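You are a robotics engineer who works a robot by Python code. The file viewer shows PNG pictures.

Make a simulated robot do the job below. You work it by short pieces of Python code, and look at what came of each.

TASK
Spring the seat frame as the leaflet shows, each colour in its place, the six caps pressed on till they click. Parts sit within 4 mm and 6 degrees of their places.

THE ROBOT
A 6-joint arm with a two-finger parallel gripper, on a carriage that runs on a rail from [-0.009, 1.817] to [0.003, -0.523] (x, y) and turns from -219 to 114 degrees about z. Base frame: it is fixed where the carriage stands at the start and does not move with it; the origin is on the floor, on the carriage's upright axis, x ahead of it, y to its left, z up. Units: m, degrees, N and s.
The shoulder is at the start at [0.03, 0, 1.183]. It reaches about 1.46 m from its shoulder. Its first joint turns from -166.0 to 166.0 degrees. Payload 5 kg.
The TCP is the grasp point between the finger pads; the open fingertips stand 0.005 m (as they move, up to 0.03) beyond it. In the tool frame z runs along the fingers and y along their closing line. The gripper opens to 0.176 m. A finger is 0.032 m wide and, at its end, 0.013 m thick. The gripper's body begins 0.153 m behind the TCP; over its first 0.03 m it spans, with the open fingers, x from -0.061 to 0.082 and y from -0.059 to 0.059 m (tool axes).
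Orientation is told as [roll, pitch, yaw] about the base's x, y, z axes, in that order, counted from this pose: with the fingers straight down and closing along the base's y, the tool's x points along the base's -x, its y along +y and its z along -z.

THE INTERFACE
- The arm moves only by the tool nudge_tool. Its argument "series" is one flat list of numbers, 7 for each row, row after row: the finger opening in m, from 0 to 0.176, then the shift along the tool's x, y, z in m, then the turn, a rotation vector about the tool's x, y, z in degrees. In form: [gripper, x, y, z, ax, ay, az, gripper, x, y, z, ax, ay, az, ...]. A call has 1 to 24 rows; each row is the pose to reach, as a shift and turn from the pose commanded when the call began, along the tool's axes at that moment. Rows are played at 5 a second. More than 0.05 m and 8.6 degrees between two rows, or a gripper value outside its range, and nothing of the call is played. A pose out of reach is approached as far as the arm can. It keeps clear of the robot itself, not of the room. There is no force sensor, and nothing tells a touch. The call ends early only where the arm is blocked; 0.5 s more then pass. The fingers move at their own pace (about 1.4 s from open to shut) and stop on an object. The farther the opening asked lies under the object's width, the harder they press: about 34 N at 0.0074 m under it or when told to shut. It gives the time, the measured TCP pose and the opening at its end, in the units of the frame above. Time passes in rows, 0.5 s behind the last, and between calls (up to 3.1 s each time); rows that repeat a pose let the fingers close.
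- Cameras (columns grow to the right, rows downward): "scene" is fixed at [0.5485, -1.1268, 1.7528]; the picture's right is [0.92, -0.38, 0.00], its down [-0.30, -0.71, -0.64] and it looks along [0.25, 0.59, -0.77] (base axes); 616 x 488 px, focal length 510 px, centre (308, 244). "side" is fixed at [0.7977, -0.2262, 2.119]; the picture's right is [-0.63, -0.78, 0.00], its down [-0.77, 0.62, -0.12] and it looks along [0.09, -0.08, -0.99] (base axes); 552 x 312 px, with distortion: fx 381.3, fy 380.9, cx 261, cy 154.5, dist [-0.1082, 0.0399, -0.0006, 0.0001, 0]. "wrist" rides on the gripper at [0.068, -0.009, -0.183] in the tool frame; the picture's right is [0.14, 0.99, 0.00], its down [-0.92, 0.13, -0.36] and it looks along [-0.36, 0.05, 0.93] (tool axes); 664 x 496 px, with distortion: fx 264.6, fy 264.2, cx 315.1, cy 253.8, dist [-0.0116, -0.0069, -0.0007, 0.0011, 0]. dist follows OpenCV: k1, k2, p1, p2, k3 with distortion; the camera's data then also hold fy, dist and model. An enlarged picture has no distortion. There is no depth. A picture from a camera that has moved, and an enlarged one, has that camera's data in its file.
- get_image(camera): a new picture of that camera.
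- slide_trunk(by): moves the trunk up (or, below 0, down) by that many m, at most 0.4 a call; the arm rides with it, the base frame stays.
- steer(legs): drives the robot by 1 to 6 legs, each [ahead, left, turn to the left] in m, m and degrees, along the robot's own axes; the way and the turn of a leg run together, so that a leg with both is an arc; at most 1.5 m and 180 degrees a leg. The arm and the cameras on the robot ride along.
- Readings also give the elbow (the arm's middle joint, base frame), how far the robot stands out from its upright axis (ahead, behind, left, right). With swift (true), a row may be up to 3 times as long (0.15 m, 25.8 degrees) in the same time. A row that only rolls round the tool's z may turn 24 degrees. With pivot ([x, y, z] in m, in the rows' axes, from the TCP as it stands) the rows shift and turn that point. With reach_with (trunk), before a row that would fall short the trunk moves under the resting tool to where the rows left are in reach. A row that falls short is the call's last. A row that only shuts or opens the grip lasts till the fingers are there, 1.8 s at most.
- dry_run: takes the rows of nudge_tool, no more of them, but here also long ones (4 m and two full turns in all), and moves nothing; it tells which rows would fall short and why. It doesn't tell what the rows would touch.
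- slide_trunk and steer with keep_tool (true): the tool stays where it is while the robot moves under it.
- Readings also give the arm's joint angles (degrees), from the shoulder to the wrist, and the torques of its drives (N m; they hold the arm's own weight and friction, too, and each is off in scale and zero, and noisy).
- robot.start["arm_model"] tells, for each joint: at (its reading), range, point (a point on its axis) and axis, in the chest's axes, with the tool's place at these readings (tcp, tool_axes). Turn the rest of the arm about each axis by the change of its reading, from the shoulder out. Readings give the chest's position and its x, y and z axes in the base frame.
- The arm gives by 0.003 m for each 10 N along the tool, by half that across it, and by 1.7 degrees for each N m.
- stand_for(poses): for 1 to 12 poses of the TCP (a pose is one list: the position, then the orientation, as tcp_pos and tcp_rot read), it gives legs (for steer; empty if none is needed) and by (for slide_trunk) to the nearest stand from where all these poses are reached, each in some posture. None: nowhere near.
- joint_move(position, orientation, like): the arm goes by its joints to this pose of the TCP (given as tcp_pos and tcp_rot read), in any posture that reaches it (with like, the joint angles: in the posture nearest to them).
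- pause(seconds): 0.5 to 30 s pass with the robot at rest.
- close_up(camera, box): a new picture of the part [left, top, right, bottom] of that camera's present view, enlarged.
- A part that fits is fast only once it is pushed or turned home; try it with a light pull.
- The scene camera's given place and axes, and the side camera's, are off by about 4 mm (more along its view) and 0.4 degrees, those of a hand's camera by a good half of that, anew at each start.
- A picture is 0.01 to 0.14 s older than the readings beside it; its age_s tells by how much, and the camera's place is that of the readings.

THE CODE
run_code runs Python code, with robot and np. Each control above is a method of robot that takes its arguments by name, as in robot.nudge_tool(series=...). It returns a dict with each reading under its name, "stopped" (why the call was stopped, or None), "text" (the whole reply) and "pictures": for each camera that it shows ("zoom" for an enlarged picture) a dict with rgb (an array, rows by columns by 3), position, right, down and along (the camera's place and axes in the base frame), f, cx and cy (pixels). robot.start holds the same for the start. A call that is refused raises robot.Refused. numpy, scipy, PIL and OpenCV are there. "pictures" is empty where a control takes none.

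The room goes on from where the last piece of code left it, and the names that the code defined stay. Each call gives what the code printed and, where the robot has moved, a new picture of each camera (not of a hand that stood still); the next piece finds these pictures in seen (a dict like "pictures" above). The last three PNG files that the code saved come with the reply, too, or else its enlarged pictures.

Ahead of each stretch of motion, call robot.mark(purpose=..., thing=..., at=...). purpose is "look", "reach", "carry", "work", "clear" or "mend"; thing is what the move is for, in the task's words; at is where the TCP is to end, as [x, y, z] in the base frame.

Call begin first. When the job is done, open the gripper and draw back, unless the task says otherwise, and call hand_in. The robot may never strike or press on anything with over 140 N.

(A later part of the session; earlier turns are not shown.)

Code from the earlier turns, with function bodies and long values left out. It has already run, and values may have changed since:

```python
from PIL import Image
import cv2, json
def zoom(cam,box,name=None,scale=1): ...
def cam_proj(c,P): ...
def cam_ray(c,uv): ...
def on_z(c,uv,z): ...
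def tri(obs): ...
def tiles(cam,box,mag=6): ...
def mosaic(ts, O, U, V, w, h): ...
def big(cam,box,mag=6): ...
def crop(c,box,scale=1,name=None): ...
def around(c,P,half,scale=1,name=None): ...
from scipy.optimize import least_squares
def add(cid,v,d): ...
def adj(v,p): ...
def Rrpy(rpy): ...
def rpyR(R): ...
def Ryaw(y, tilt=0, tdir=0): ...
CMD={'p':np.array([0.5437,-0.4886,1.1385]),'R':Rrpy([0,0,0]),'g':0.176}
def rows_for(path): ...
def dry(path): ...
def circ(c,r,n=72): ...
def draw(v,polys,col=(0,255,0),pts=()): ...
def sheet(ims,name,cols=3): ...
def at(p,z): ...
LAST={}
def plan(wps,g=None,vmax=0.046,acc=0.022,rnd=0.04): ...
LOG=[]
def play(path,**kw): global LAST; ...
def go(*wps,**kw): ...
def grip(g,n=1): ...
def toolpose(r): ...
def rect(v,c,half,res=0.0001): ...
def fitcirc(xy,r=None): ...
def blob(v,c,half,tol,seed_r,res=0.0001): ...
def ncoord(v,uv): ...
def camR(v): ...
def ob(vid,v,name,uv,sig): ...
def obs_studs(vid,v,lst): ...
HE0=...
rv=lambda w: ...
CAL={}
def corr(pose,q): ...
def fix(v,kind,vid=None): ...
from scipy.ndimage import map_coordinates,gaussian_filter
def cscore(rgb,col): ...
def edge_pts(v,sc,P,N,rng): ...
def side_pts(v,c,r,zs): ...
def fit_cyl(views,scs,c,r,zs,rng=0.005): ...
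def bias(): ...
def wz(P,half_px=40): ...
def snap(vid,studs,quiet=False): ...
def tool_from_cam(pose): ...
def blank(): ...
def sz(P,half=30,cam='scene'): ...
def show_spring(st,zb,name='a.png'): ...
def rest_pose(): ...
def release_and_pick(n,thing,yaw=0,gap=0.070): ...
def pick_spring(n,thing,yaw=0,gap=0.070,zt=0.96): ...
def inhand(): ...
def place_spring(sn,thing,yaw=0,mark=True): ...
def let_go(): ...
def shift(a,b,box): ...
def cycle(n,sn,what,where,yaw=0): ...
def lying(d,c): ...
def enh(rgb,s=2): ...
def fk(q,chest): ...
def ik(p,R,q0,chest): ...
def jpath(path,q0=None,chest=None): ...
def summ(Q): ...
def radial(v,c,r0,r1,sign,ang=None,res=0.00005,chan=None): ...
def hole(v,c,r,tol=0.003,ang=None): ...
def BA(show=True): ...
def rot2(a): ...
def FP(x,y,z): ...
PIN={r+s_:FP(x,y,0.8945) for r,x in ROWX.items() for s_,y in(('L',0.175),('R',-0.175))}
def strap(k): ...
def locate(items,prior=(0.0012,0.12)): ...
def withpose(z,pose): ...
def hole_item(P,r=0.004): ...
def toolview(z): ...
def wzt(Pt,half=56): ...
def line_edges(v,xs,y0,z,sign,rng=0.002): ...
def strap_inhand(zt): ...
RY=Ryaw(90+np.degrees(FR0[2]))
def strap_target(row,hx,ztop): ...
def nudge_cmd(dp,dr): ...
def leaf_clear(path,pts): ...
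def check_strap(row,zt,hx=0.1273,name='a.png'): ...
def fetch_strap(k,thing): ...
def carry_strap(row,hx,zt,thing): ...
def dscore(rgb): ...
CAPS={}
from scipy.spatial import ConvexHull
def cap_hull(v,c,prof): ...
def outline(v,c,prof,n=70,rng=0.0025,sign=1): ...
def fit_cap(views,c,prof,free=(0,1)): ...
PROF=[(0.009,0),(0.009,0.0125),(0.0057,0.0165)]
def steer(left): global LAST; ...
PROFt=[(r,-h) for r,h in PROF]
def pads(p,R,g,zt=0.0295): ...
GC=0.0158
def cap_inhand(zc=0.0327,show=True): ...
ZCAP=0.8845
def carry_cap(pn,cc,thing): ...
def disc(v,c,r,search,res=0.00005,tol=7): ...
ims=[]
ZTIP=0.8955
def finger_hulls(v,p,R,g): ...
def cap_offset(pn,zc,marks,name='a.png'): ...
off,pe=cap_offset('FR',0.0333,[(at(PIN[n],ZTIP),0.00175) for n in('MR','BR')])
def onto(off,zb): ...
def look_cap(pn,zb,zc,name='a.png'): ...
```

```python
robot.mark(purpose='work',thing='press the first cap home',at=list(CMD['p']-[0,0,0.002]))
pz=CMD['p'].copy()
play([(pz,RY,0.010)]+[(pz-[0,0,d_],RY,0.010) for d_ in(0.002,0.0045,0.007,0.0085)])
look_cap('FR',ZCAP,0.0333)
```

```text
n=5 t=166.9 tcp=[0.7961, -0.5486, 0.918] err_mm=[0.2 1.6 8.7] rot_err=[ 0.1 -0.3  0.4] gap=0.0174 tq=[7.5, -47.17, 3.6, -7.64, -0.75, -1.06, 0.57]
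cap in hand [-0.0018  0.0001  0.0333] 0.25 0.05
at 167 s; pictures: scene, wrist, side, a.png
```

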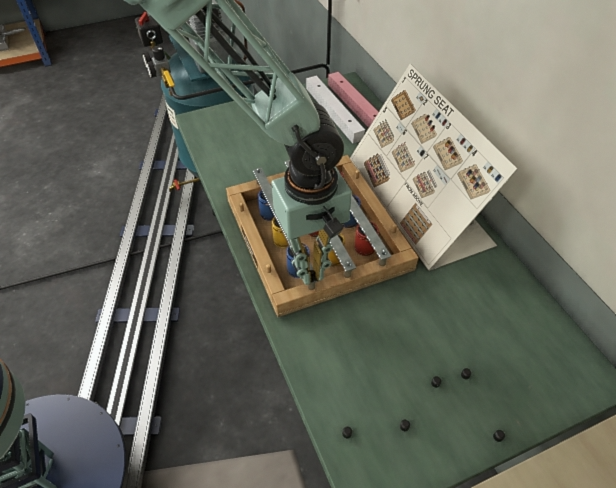

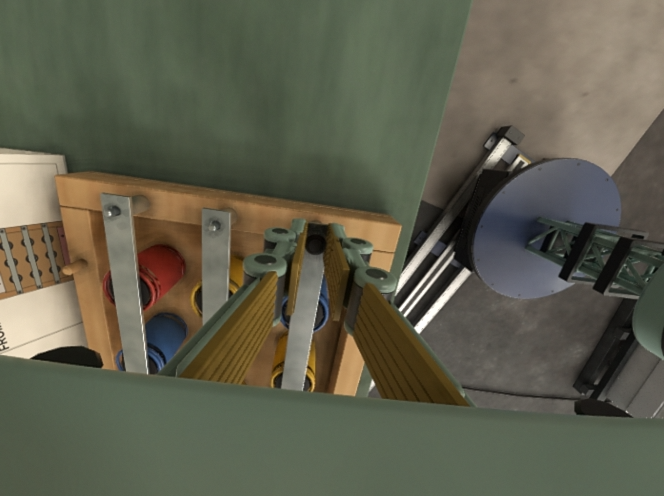

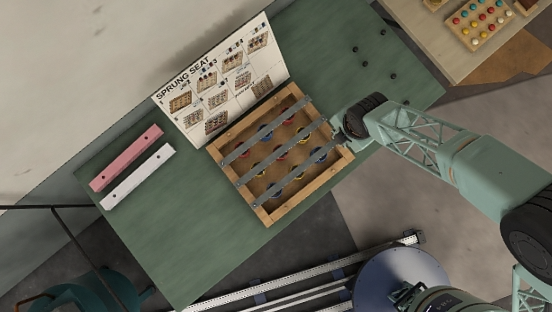

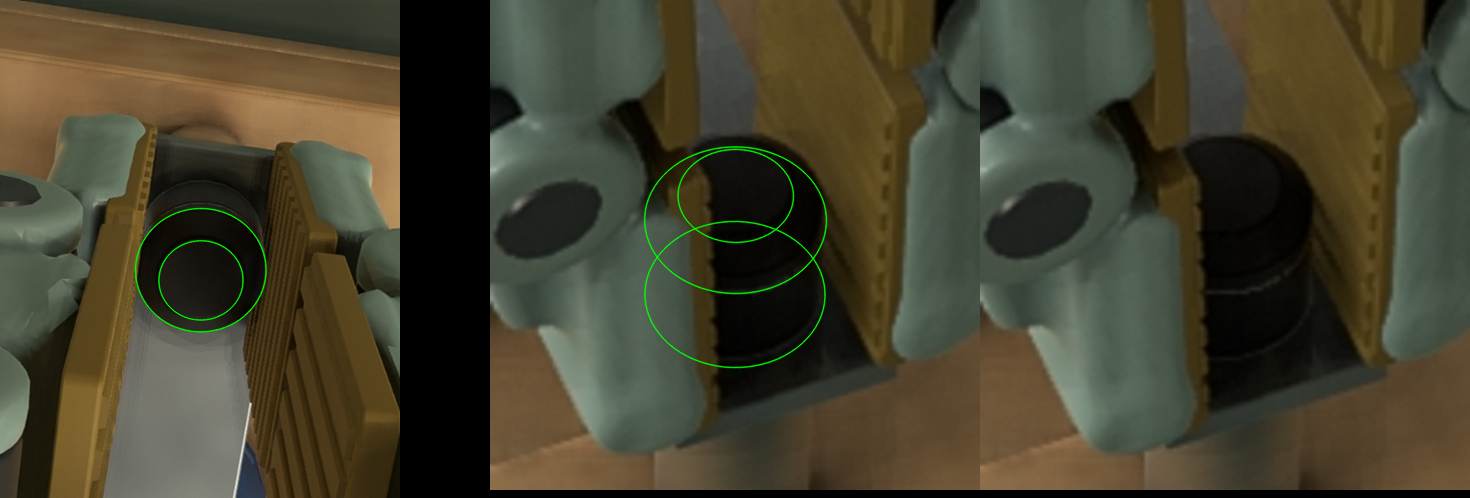

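```python
P=at(PIN['FR'],ZCAP)
def scap(P): return around(fix(sz(P),'S'),P+[0,0,0.006],60,4.5)
def bright(a,g=0.55): return (255*(a/255.)**g).astype(np.uint8)
s20=scap(P)
play([(pz-[0,0,d_],RY,0.010) for d_ in(0.011,0.0135,0.0155)])
s40=scap(P)
cc,v=cap_inhand(0.0333)
for q in(s20,s40): q['rgb']=bright(q['rgb'])
sheet([draw(q,[circ(P+[0,0,0],0.009)[36:],circ(P+[0,0,0.0165],0.0057)]) for q in(s20,s40)]+[bright(v['rgb'][:,100:560])],'a.png',3)
```

```text
n=3 t=167.7 tcp=[0.7963, -0.549, 0.9155] err_mm=[ 0.4  1.2 13.2] rot_err=[-0.  -0.4  0.3] gap=0.0173 tq=[8.72, -38.58, 3.52, -4.07, -0.9, -0.01, 0.52]
cap in hand [-0.0029  0.0003  0.0333] 0.3 0.07
at 168 s; pictures: scene, wrist, side, a.png
```

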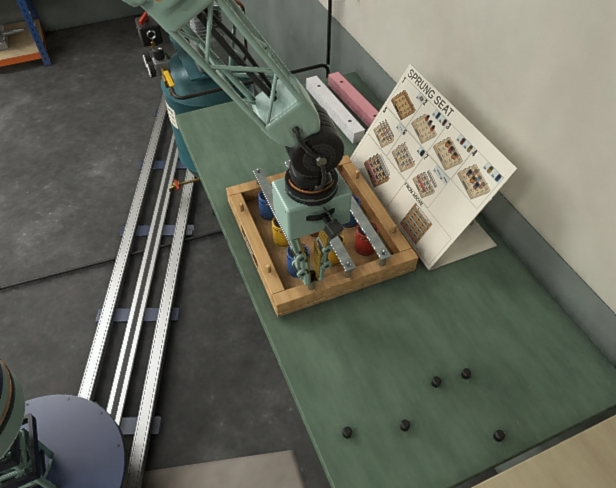

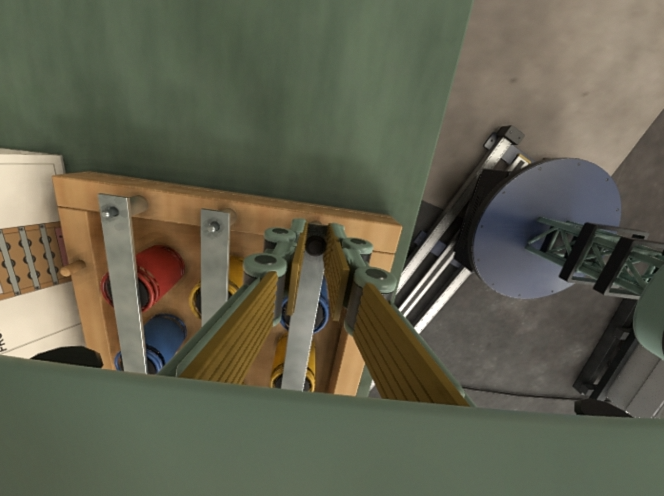

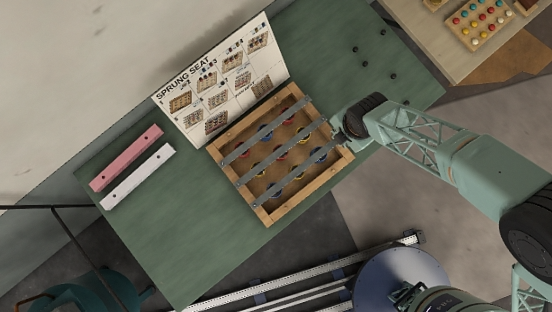

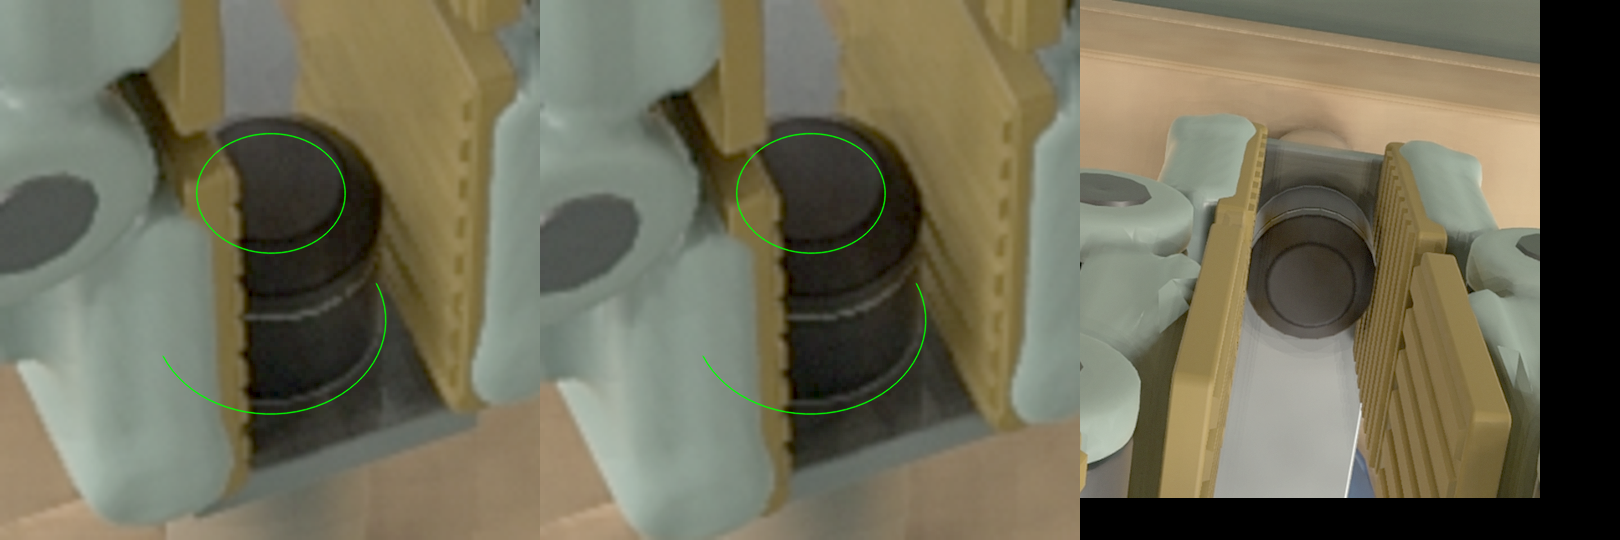

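```python
robot.mark(purpose='work',thing='light pull on the first cap',at=list(pz+[0,0,0.003]))
play([(pz-[0,0,0.010],RY,0.010),(pz-[0,0,0.005],RY,GC),(pz-[0,0,0.003],RY,GC),(pz-[0,0,0.001],RY,GC),(pz+[0,0,0.001],RY,GC),(pz+[0,0,0.003],RY,GC)])
sp=scap(P);sp['rgb']=bright(sp['rgb'])
cc,v=cap_inhand(0.0333)
sheet([draw(q,[circ(P+[0,0,0],0.009)[36:],circ(P+[0,0,0.0165],0.0057)]) for q in(s40,sp)]+[bright(v['rgb'][:,100:560])],'a.png',3)
```

```text
n=6 t=169.2 tcp=[0.7966, -0.5499, 0.9203] err_mm=[ 0.7  0.3 -0.5] rot_err=[-0.01 -0.5   0.3 ] gap=0.0177 tq=[9.3, -64.97, 3.71, -11.37, -0.35, 1.69, 0.29]
cap in hand [-0.002   0.      0.0333] 0.13 0.01
at 169 s; pictures: scene, wrist, side, a.png
```

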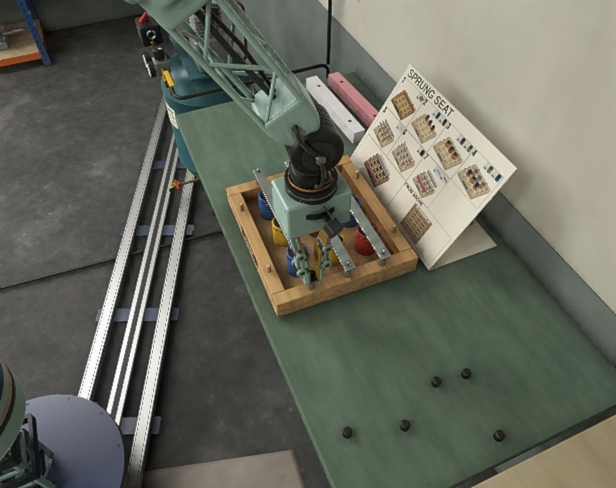

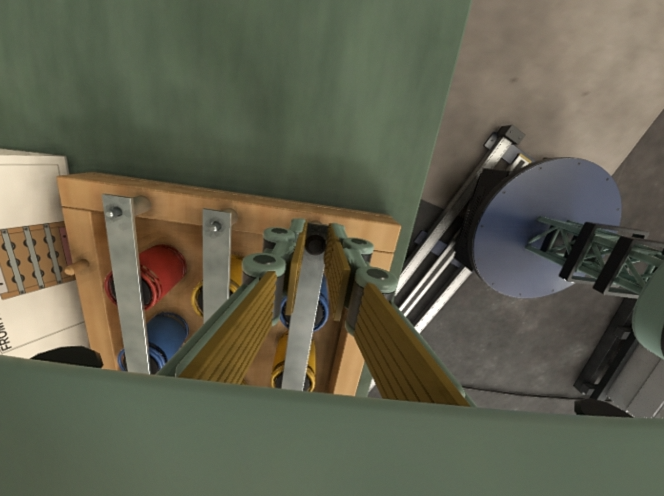

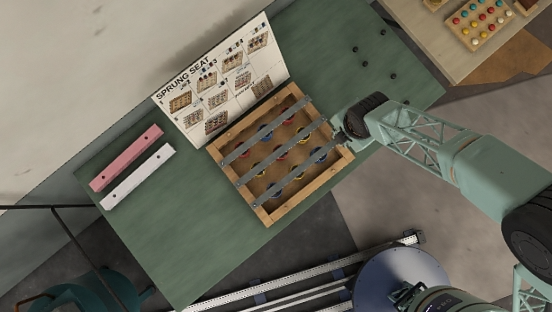

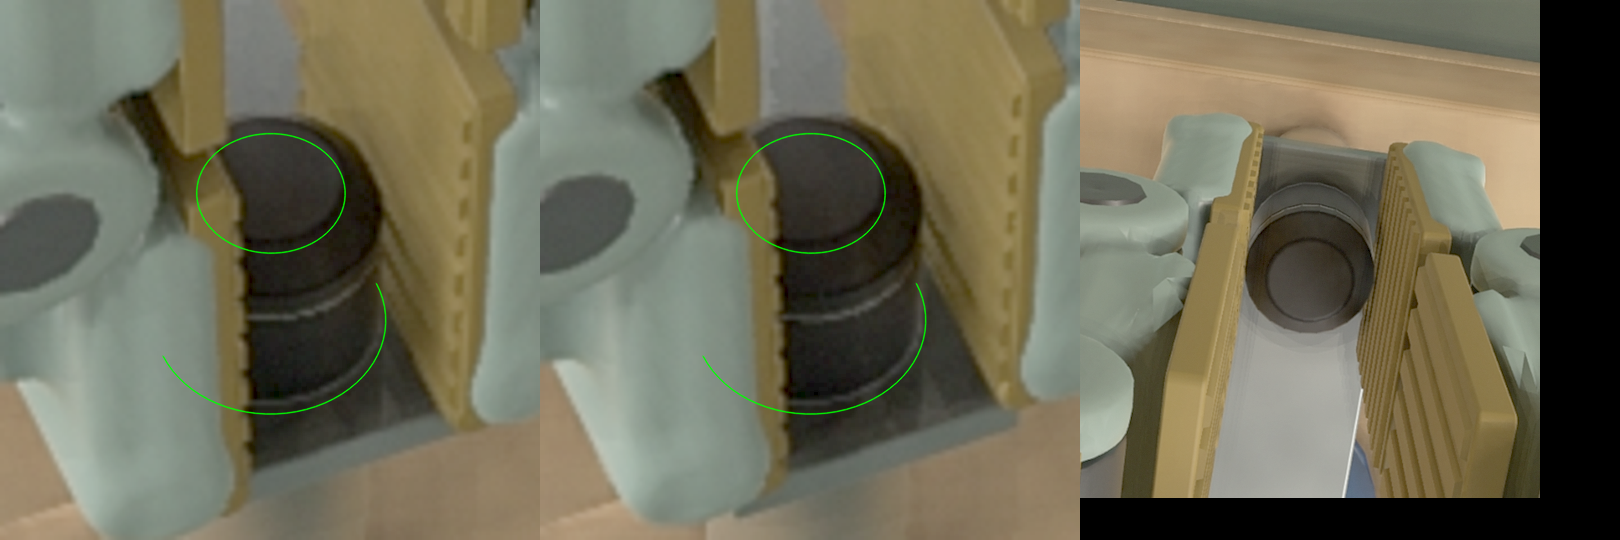

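```python
nudge_cmd([0.001,0.0004,0.0008],[0,-0.1,0.25])
def fetch_cap(n,thing):
    robot.mark(purpose='clear',thing='pressed cap',at=list(at(CMD['p'],0.955)));grip(0.036)
    T=at(CAPS[n],0.8313)
    robot.mark(purpose='reach',thing=thing,at=list(T))
    path=plan([dict(p=at(CMD['p'],0.96),R=RY,r=0.02),dict(p=at(T,0.955),r=0.06),dict(p=at(T,0.856),r=0),dict(p=T,v=0.01)])
    play(path+[(T,RY,GC)])
    p,R=rest_pose();zc=(p[2]+LAST['tcp_pos'][2]+T[2])/3-0.798
    cc,v=cap_inhand(zc)
    return cc,v
cc,v=fetch_cap('c2','second cap')
c1v=around(fix(sz(at(PIN['FR'],0.89),cam='side'),'D'),at(PIN['FR'],0.89),30,8);c1s=scap(at(PIN['FR'],ZCAP))
cfit,e,m=fit_cap([c1v,c1s],at(PIN['FR'],0.8855),PROF,(0,1,2));print((cfit-at(PIN['FR'],ZCAP))*1000,e,m)
sheet([draw(dict(v,rgb=bright(v['rgb'])),[circ(cc+[0,0,h],r) for r,h in PROFt[1:]])[:,100:560]]+[draw(dict(q,rgb=bright(q['rgb'])),[circ(cfit+[0,0,h],r) for r,h in PROF]) for q in(c1v,c1s)],'a.png',3)
```

```text
n=1 t=170.1 tcp=[0.7935, -0.5504, 0.9236] err_mm=[-3.4 -0.6  2. ] rot_err=[ 0.3  -0.   -0.15] gap=0.0365 tq=[7.31, -61.49, 3.59, -13.64, -0.38, 0.05, 0.31]
n=15 t=174.5 tcp=[0.739, -0.8464, 0.8332] err_mm=[-3.8 -0.5  1.9] rot_err=[ 0.1  0.1 -0.3] gap=0.018 tq=[7.69, -67.1, 3.82, -11.75, -0.31, 0.18, 0.26]
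cap in hand [-0.0003  0.0002  0.0343] 0.2 0.05
[-0.4955 -0.1346  0.6643] 0.0002638718613677995 1.0383924662461113e-05
at 175 s; pictures: scene, wrist, side, a.png
```

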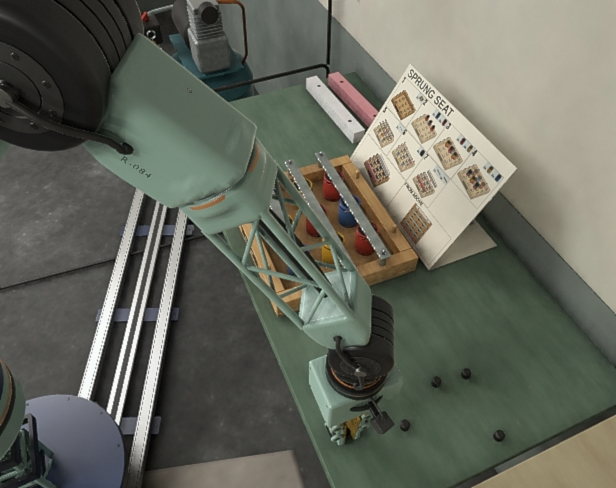

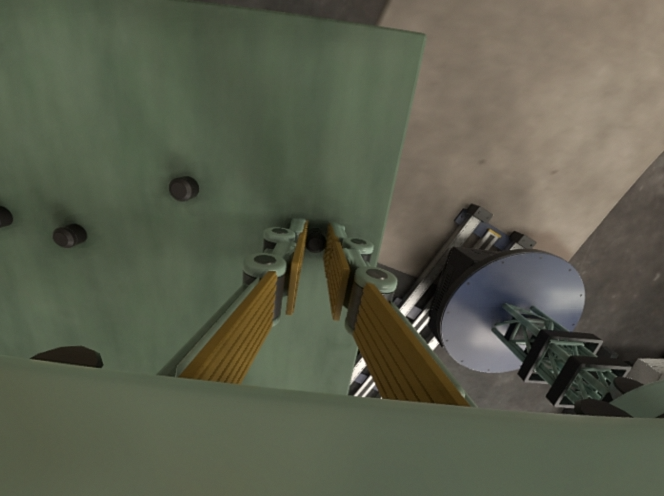

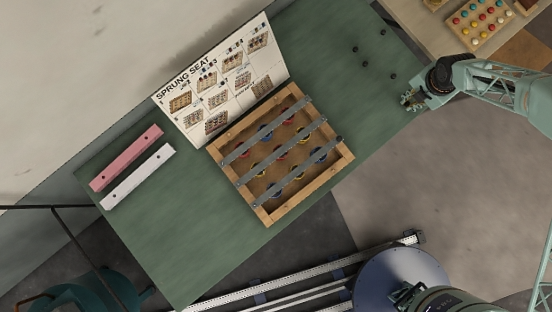

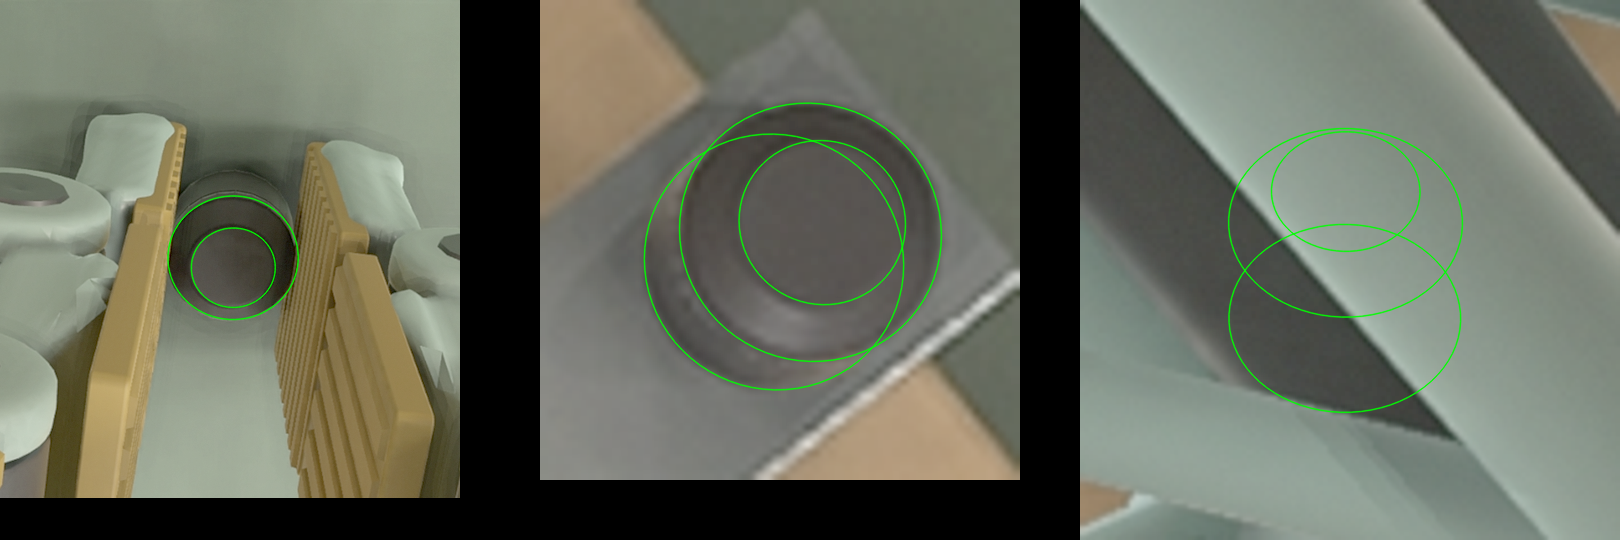

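```python
print(LAST['chest position'],LOG[-4][2]['chest position'])
nudge_cmd([-0.003,-0.0005,0.0013],[0.1,0.1,-0.2])
carry_cap('FL',cc,'second cap to the front left pin')
pinmark=lambda n:(at(PIN[n],ZTIP),0.00175)
capmark=lambda n:(at(PIN[n],0.902),0.0054)
off,pe=cap_offset('FL',cc[2],[pinmark('ML'),pinmark('BL')])
```

```text
[0.0025, -0.4648, 1.1832] [0.001, -0.4638, 1.1829]
n=23 t=179.5 tcp=[0.8016, -0.1988, 0.9333] err_mm=[-0.5  0.2 -1. ] rot_err=[-0.2 -0.3 -0.2] gap=0.018 tq=[8.36, -64.13, 3.5, -14.03, -0.21, 0.1, 0.29]
cap in hand [-0.0004  0.0001  0.0343] 0.09 0.05
  mark [-0.08  0.57] 1.55
  mark [-0.33  0.73] 1.34
0 cap-pin mm [0.56 0.11 4.01] tcp-cmd [ 0.5  0.  -0.5] 0
1 cap-pin mm [0.84 0.36 2.7 ] tcp-cmd [ 0.8  0.  -1.1] 52
2 cap-pin mm [0.8  0.37 2.68] tcp-cmd [ 0.8  0.  -1. ] 46
at 180 s; pictures: scene, wrist, side, a.png
```

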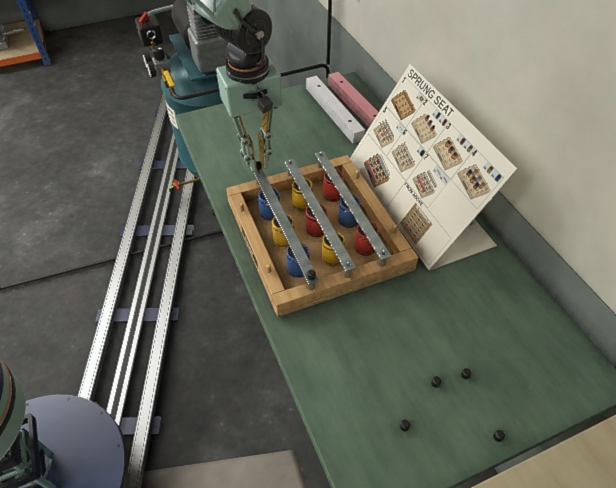

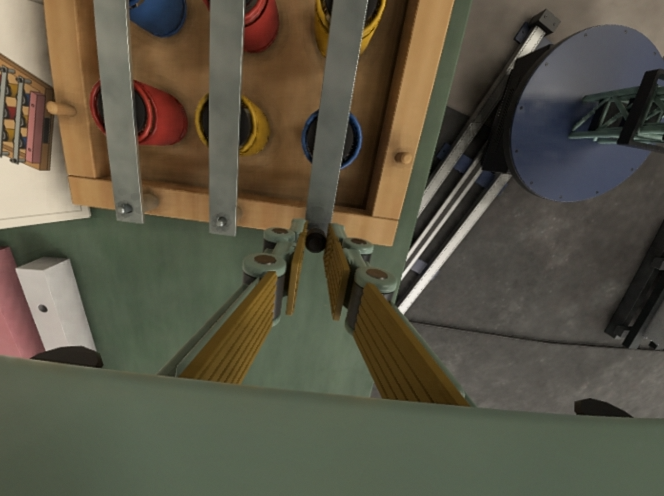

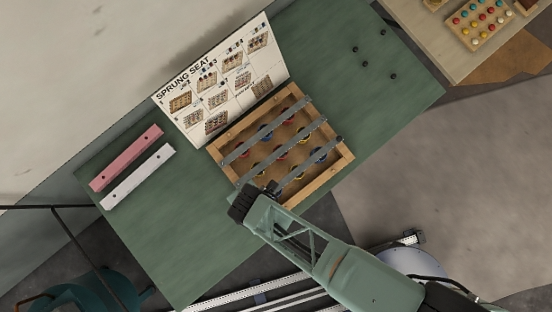

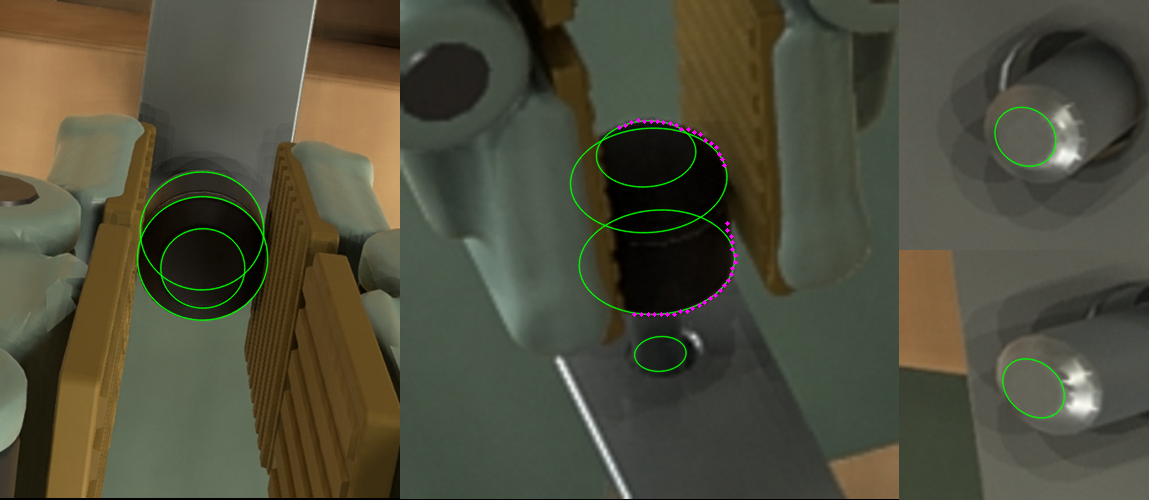

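```python
def onto(off,zb=0.8858):
    p0=CMD['p'].copy();q=p0-[off[0],off[1],0]
    go(dict(p=q-[0,0,max(off[2]-0.002,0.0005)],v=0.003,r=0.0005),dict(p=q-[0,0,off[2]+ZTIP-zb],v=0.004))
def cap_height(pn):
    P=at(PIN[pn],0.8857);q=scap(P);return draw(dict(q,rgb=bright(q['rgb'])),[circ(P,0.009)[36:],circ(P+[0,0,0.0165],0.0057)])
def cap_wrist(zc):
    cc,v=cap_inhand(zc);return bright(v['rgb'][:,130:530])
onto(off)
i0=cap_height('FL');sheet([i0,cap_wrist(cc[2])],'a.png',2)
```

```text
n=4 t=180.8 tcp=[0.8007, -0.1985, 0.923] err_mm=[-0.6  0.9  1.1] rot_err=[-0.11 -0.4  -0.2 ] gap=0.018 tq=[7.15, -62.53, 3.83, -13.34, -0.08, 0.39, 0.3]
cap in hand [-0.0004  0.0001  0.0343] 0.14 0.04
at 181 s; pictures: scene, wrist, side, a.png
```

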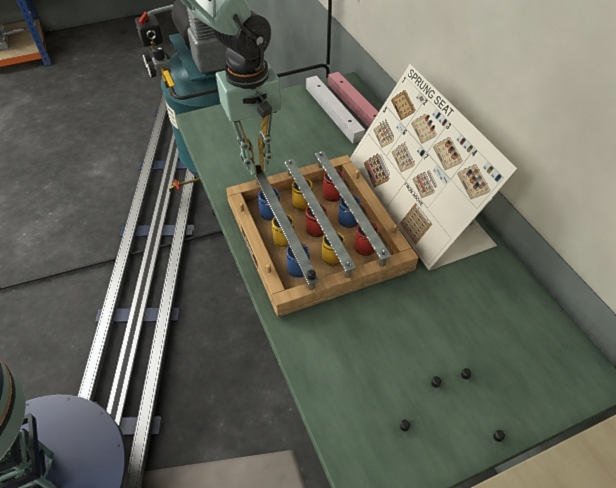

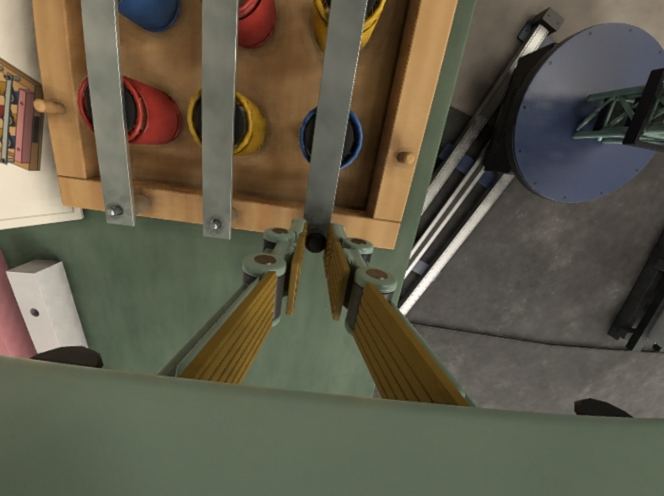

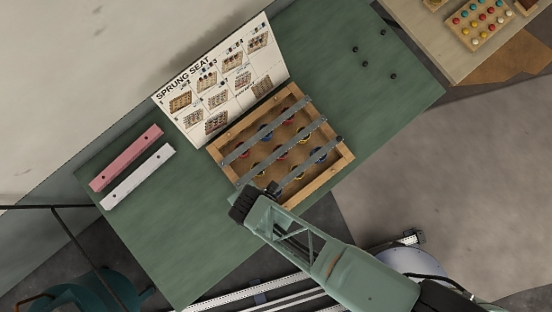

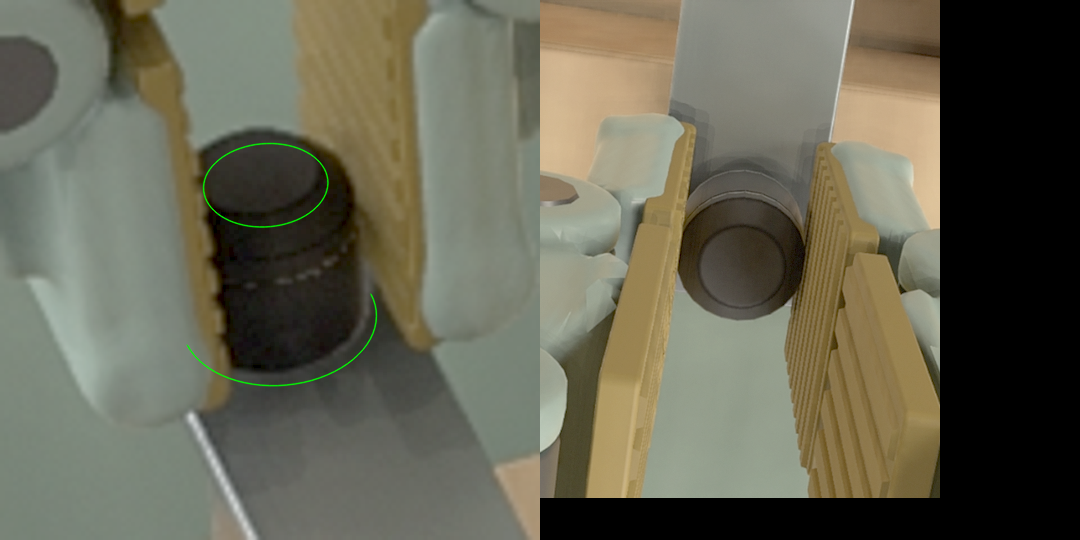

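```python
def press(pn,thing,depth=0.0125):
    pz=CMD['p'].copy();dn=lambda d_,g:(pz-[0,0,d_],RY,g)
    robot.mark(purpose='work',thing=f'press the {thing} home',at=list(pz-[0,0,0.002]))
    play([dn(0,0.010),dn(0.003,0.010),dn(0.0065,0.010),dn(0.010,0.010),dn(depth,0.010)])
    i1=cap_height(pn)
    robot.mark(purpose='work',thing=f'light pull on the {thing}',at=list(pz+[0,0,0.003]))
    play([dn(0.008,0.010),dn(0.004,GC),dn(0.002,GC),dn(0,GC),dn(-0.0018,GC),dn(-0.003,GC)])
    return i1,cap_height(pn)
i1,i2=press('FL','second cap')
sheet([i0,i1,i2],'a.png',3)
```

```text
n=5 t=182.3 tcp=[0.8002, -0.1981, 0.9171] err_mm=[-1.1  1.3  7.7] rot_err=[-0.01 -0.4  -0.2 ] gap=0.0177 tq=[7.7, -48.6, 3.57, -8.54, -0.19, -1.18, 0.32]
n=6 t=183.8 tcp=[0.801, -0.1986, 0.9213] err_mm=[-0.3  0.8 -3.6] rot_err=[ 0.1 -0.3 -0.2] gap=0.018 tq=[7.57, -70.36, 3.65, -16.33, -0.13, 0.23, 0.28]
at 184 s; pictures: scene, wrist, side, a.png
```

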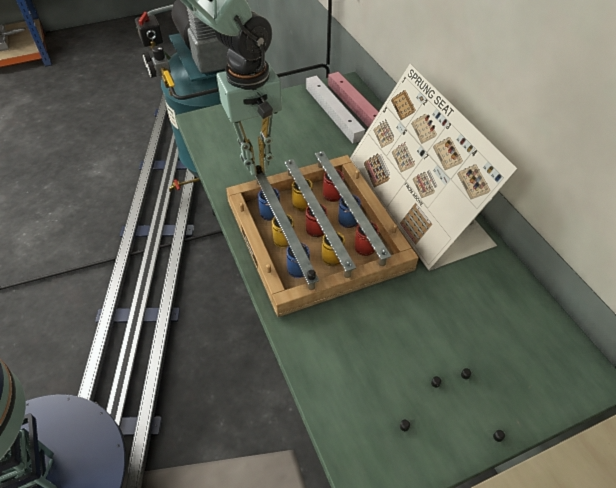

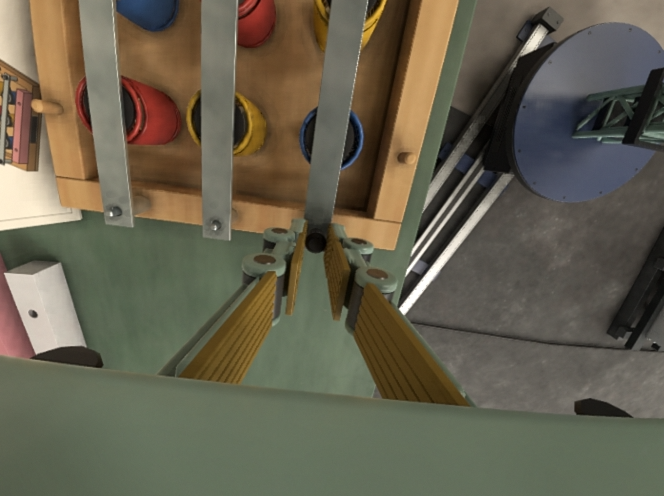

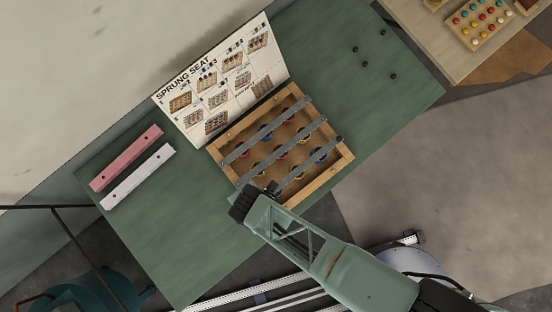

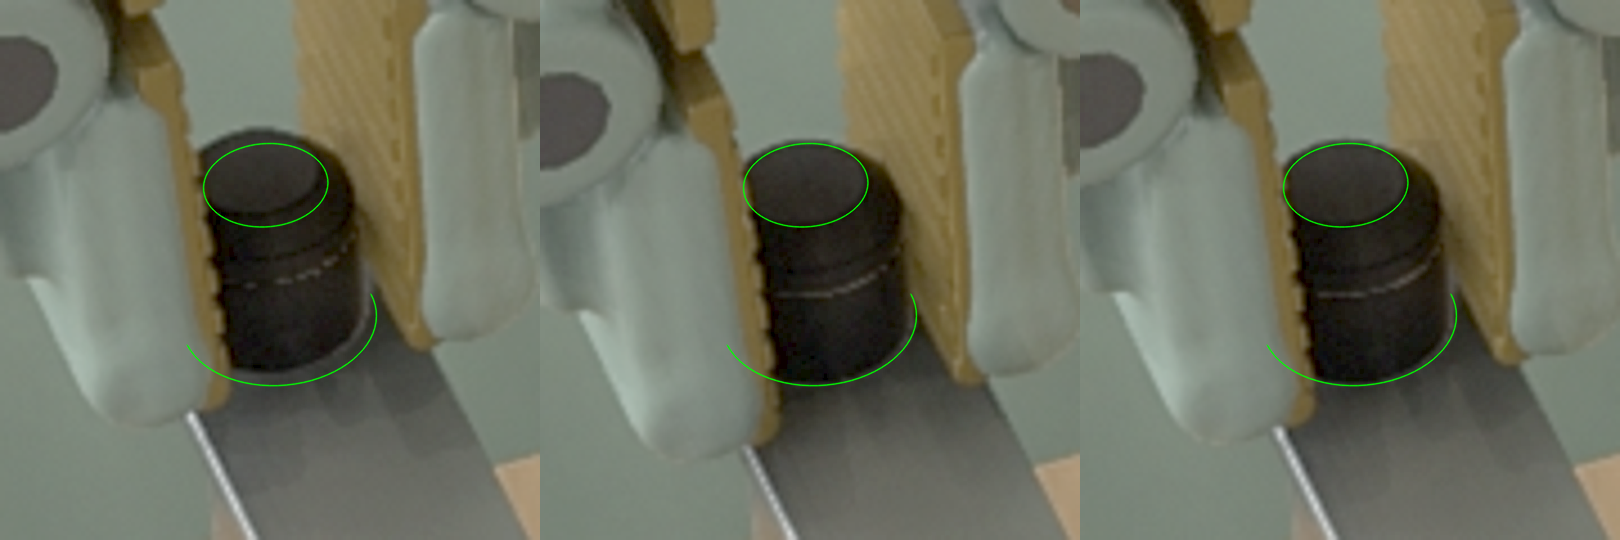

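```python
def next_cap(n,pn,thing,where,marks):
    cc,v=fetch_cap(n,thing)
    assert 0.0166<LAST['finger_gap']<0.019 and abs(cc[0])<0.004
    carry_cap(pn,cc,f'{thing} to the {where} pin')
    off,pe=cap_offset(pn,cc[2],marks)
    return cc,off
cc,off=next_cap('c3','ML','third cap','middle left',[capmark('FL'),pinmark('BL')])
```

```text
n=1 t=184.5 tcp=[0.8004, -0.1981, 0.9239] err_mm=[-0.9  1.3 -1. ] rot_err=[ 0.1 -0.3 -0.2] gap=0.0365 tq=[8.07, -64.95, 3.64, -14.51, -0.3, 0.08, 0.29]
n=23 t=190.0 tcp=[0.8467, -0.8761, 0.8303] err_mm=[-0.7 -0.4 -1. ] rot_err=[ 0.1 -0.2 -0.2] gap=0.0175 tq=[7.84, -74.84, 3.37, -14.71, -0.26, 0.08, 0.26]
cap in hand [-0.0008  0.0002  0.033 ] 0.15 0.1
n=23 t=195.0 tcp=[0.8878, -0.1986, 0.9293] err_mm=[ 0.7  2.1 -3.7] rot_err=[-0.1 -0.1 -0.2] gap=0.0175 tq=[8.49, -71.56, 3.25, -16.23, -0.28, 0.17, 0.3]
cap in hand [-0.0009  0.0001  0.033 ] 0.05 0.05
  mark [-0.05  2.2 ] 2.0
  mark [0.28 1.82] 1.5
0 cap-pin mm [1.27 1.69 1.35] tcp-cmd [ 1.3  1.5 -3.2] 0
1 cap-pin mm [1.24 1.76 1.12] tcp-cmd [ 1.3  1.5 -3.2] 42
2 cap-pin mm [1.23 1.76 1.15] tcp-cmd [ 1.3  1.5 -3.2] 37
at 195 s; pictures: scene, wrist, side, a.png
```

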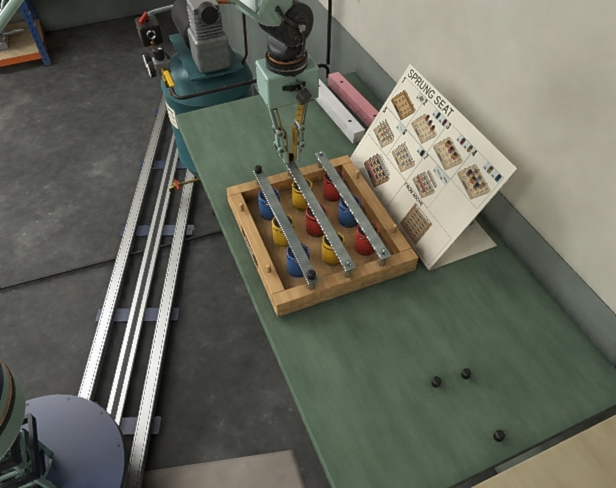

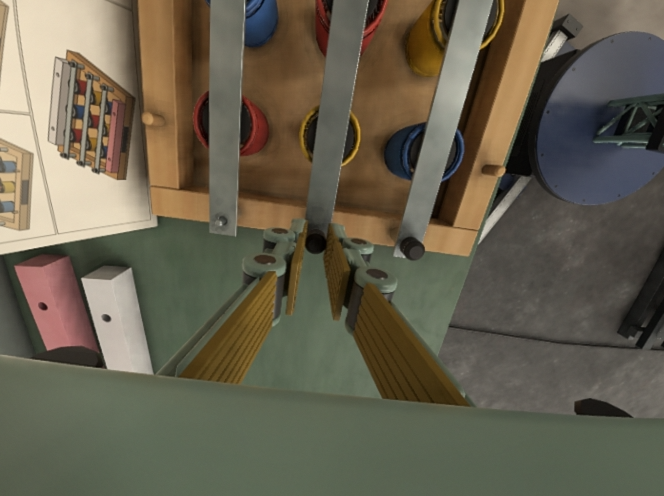

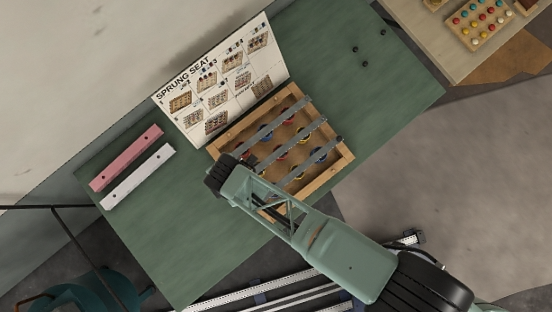

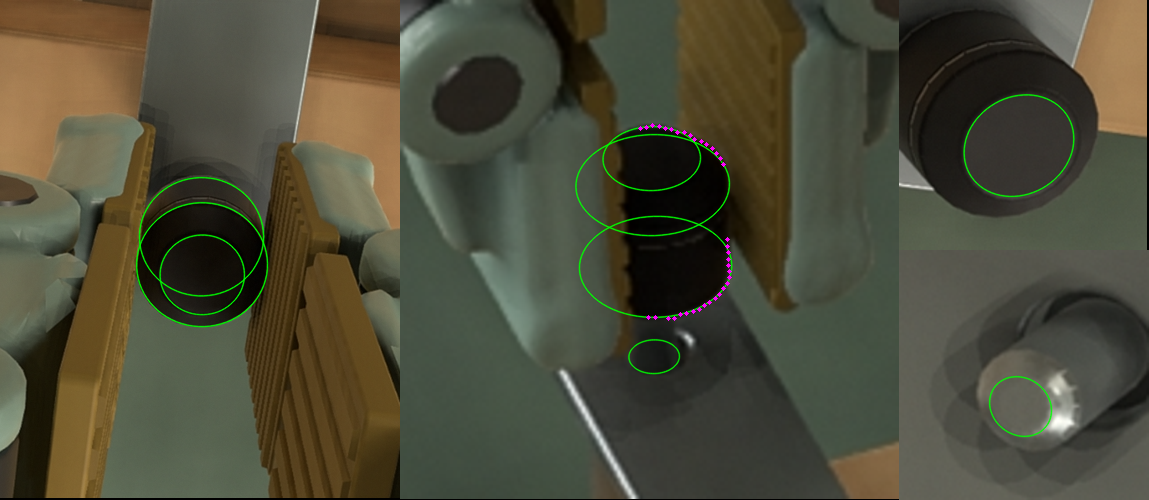

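```python
def onto(off,zb=0.8853):
    p0=CMD['p'].copy();q=p0-[off[0],off[1],0]
    go(dict(p=q-[0,0,max(off[2]-0.002,0.0)],v=0.003,r=0.0003),dict(p=q-[0,0,off[2]+ZTIP-zb],v=0.004))
def seat(pn,thing,cc,off):
    d_=at(PIN[pn],ZTIP)+off-CMD['R']@np.array([cc[0],0,cc[2]])-CMD['p'];nudge_cmd(d_*0.8,[0,0,0]);print('cmd shifted',d_*800)
    onto(off)
    i0=cap_height(pn);c2,v=cap_inhand(cc[2])
    if abs(c2[0]-cc[0])>0.0009 or LAST['tcp_pos'][2]-CMD['p'][2]>0.004:
        sheet([i0,bright(v['rgb'][:,130:530])],'a.png',2);print('CHECK');return
    i1,i2=press(pn,thing);sheet([i0,i1,i2],'a.png',3)
seat('ML','third cap',cc,off)
```

```text
cmd shifted [ 0.9868  1.4076 -2.6798]
n=4 t=196.1 tcp=[0.8846, -0.2005, 0.921] err_mm=[-2.2  0.5  2. ] rot_err=[ 0.2 -0.3 -0.2] gap=0.0175 tq=[9.91, -69.53, 3.77, -13.3, -0.67, 1.6, 0.26]
cap in hand [-0.0009  0.0001  0.033 ] 0.11 0.02
n=5 t=197.9 tcp=[0.8857, -0.1993, 0.9183] err_mm=[-1.1  1.7 11.8] rot_err=[ 0.19 -0.4  -0.4 ] gap=0.0175 tq=[9.9, -52.99, 3.44, -9.03, -1.0, -0.17, 0.3]
n=6 t=199.4 tcp=[0.8854, -0.2003, 0.921] err_mm=[-1.4  0.7 -1. ] rot_err=[-0.3 -0.2 -0.1] gap=0.0179 tq=[7.52, -77.1, 3.44, -18.48, -0.33, -0.14, 0.32]
at 199 s; pictures: scene, wrist, side, a.png
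```

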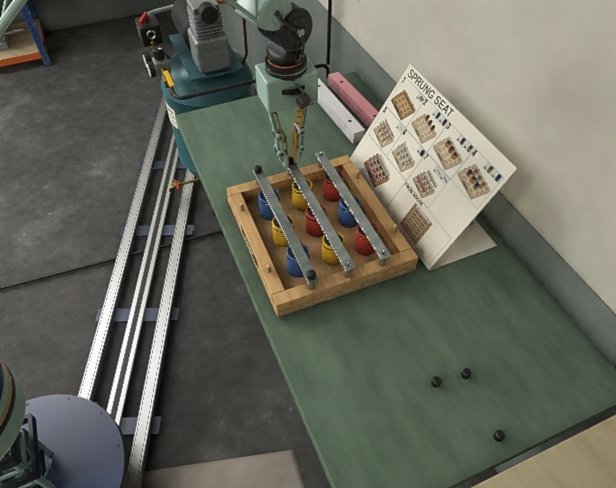

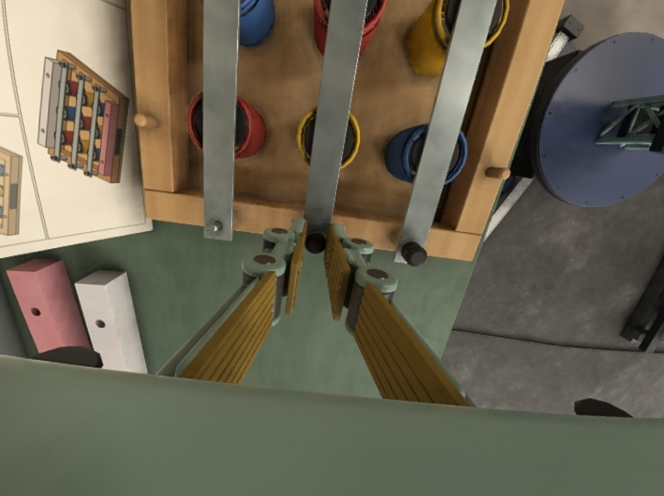

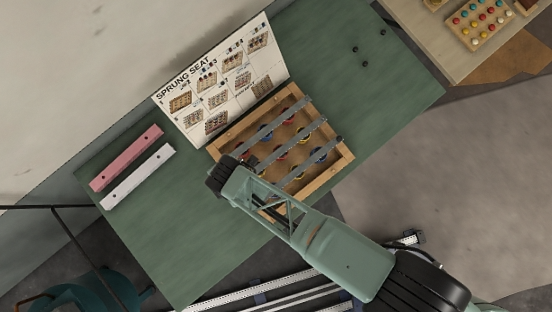

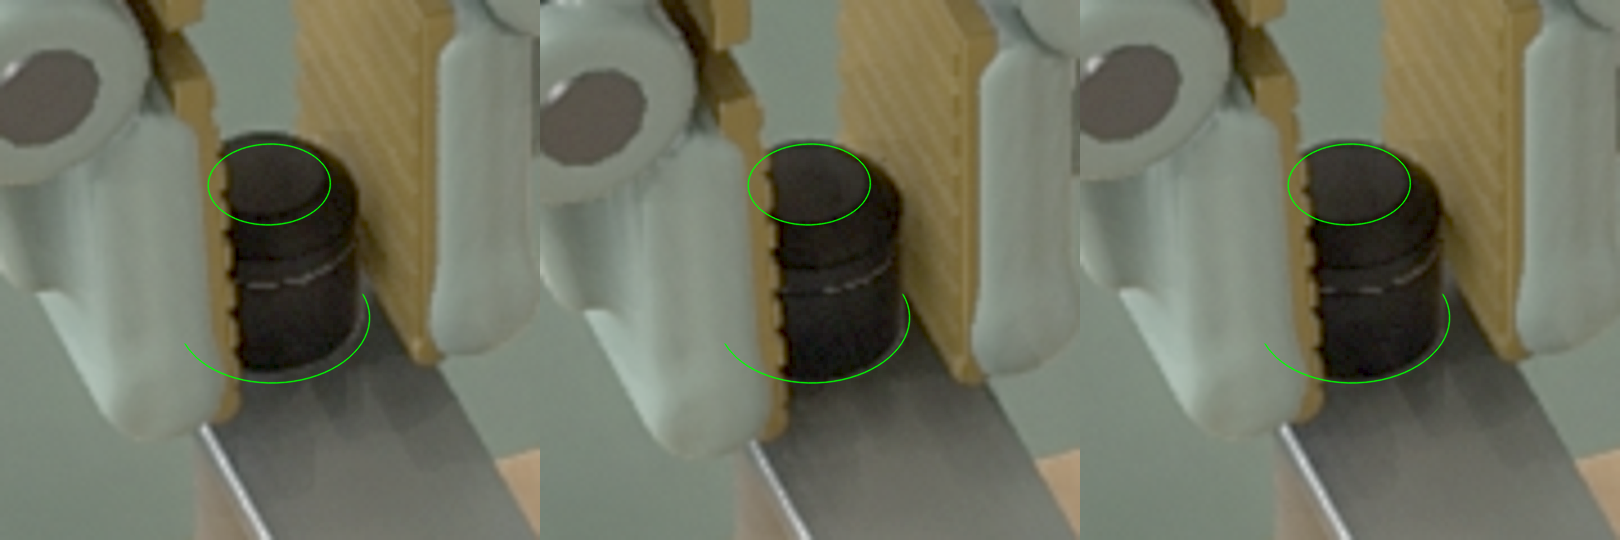

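```python
def carry_cap(pn,cc,thing):
    o=cc.copy();o[1]=0
    hv=at(PIN[pn],ZTIP+0.006)-RY@o
    robot.mark(purpose='carry',thing=thing,at=list(at(hv,0.8857+o[2])))
    go(dict(p=at(CMD['p'],0.965),r=0.04),dict(p=at(hv,0.965),R=RY,r=0.015),dict(p=hv,v=0.009),acc=0.02)
def fetch_cap(n,thing):
    robot.mark(purpose='clear',thing='pressed cap',at=list(at(CMD['p'],0.955)));grip(0.036)
    T=at(CAPS[n],0.8315)
    robot.mark(purpose='reach',thing=thing,at=list(T))
    path=plan([dict(p=at(CMD['p'],0.963),R=RY,r=0.02),dict(p=at(T,0.96),r=0.06),dict(p=at(T,0.856),r=0),dict(p=T,v=0.01)],vmax=0.048)
    play(path+[(T,RY,GC)])
    p,R=rest_pose();zc=(p[2]+LAST['tcp_pos'][2]+T[2])/3-0.798
    cc,v=cap_inhand(zc)
    return cc,v
cc,off=next_cap('c4','BL','fourth cap','back left',[capmark('ML'),capmark('FL')])
```

```text
n=1 t=200.2 tcp=[0.8866, -0.2004, 0.9226] err_mm=[-0.2  0.6  0.6] rot_err=[-0.3 -0.3 -0.1] gap=0.0364 tq=[7.72, -71.19, 3.66, -15.83, -0.4, 0.1, 0.31]
n=22 t=205.4 tcp=[0.9476, -0.8249, 0.8329] err_mm=[ 0.7 -0.5  1.4] rot_err=[-0.3 -0.1 -0.1] gap=0.0181 tq=[7.37, -79.37, 3.71, -16.82, -0.25, -0.03, 0.3]
cap in hand [-0.0011  0.0001  0.0343] 0.15 -0.0
n=22 t=210.3 tcp=[0.9711, -0.2023, 0.937] err_mm=[-1.  -0.1  1.2] rot_err=[ 0.1 -0.2 -0.2] gap=0.0181 tq=[8.17, -76.31, 3.72, -18.1, -0.25, 0.17, 0.3]
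cap in hand [-0.0013  0.      0.0343] 0.05 -0.0
  mark [-1.85  1.65] 1.53
  mark [-2.85  1.6 ] 1.27
0 cap-pin mm [-0.55  0.48  6.51] tcp-cmd [-0.6  0.3  0.5] 0
1 cap-pin mm [-0.87  0.8   5.58] tcp-cmd [-0.9  0.4  0. ] 40
2 cap-pin mm [-0.87  0.81  5.53] tcp-cmd [-0.9  0.4 -0. ] 35
at 210 s; pictures: scene, wrist, side, a.png
```

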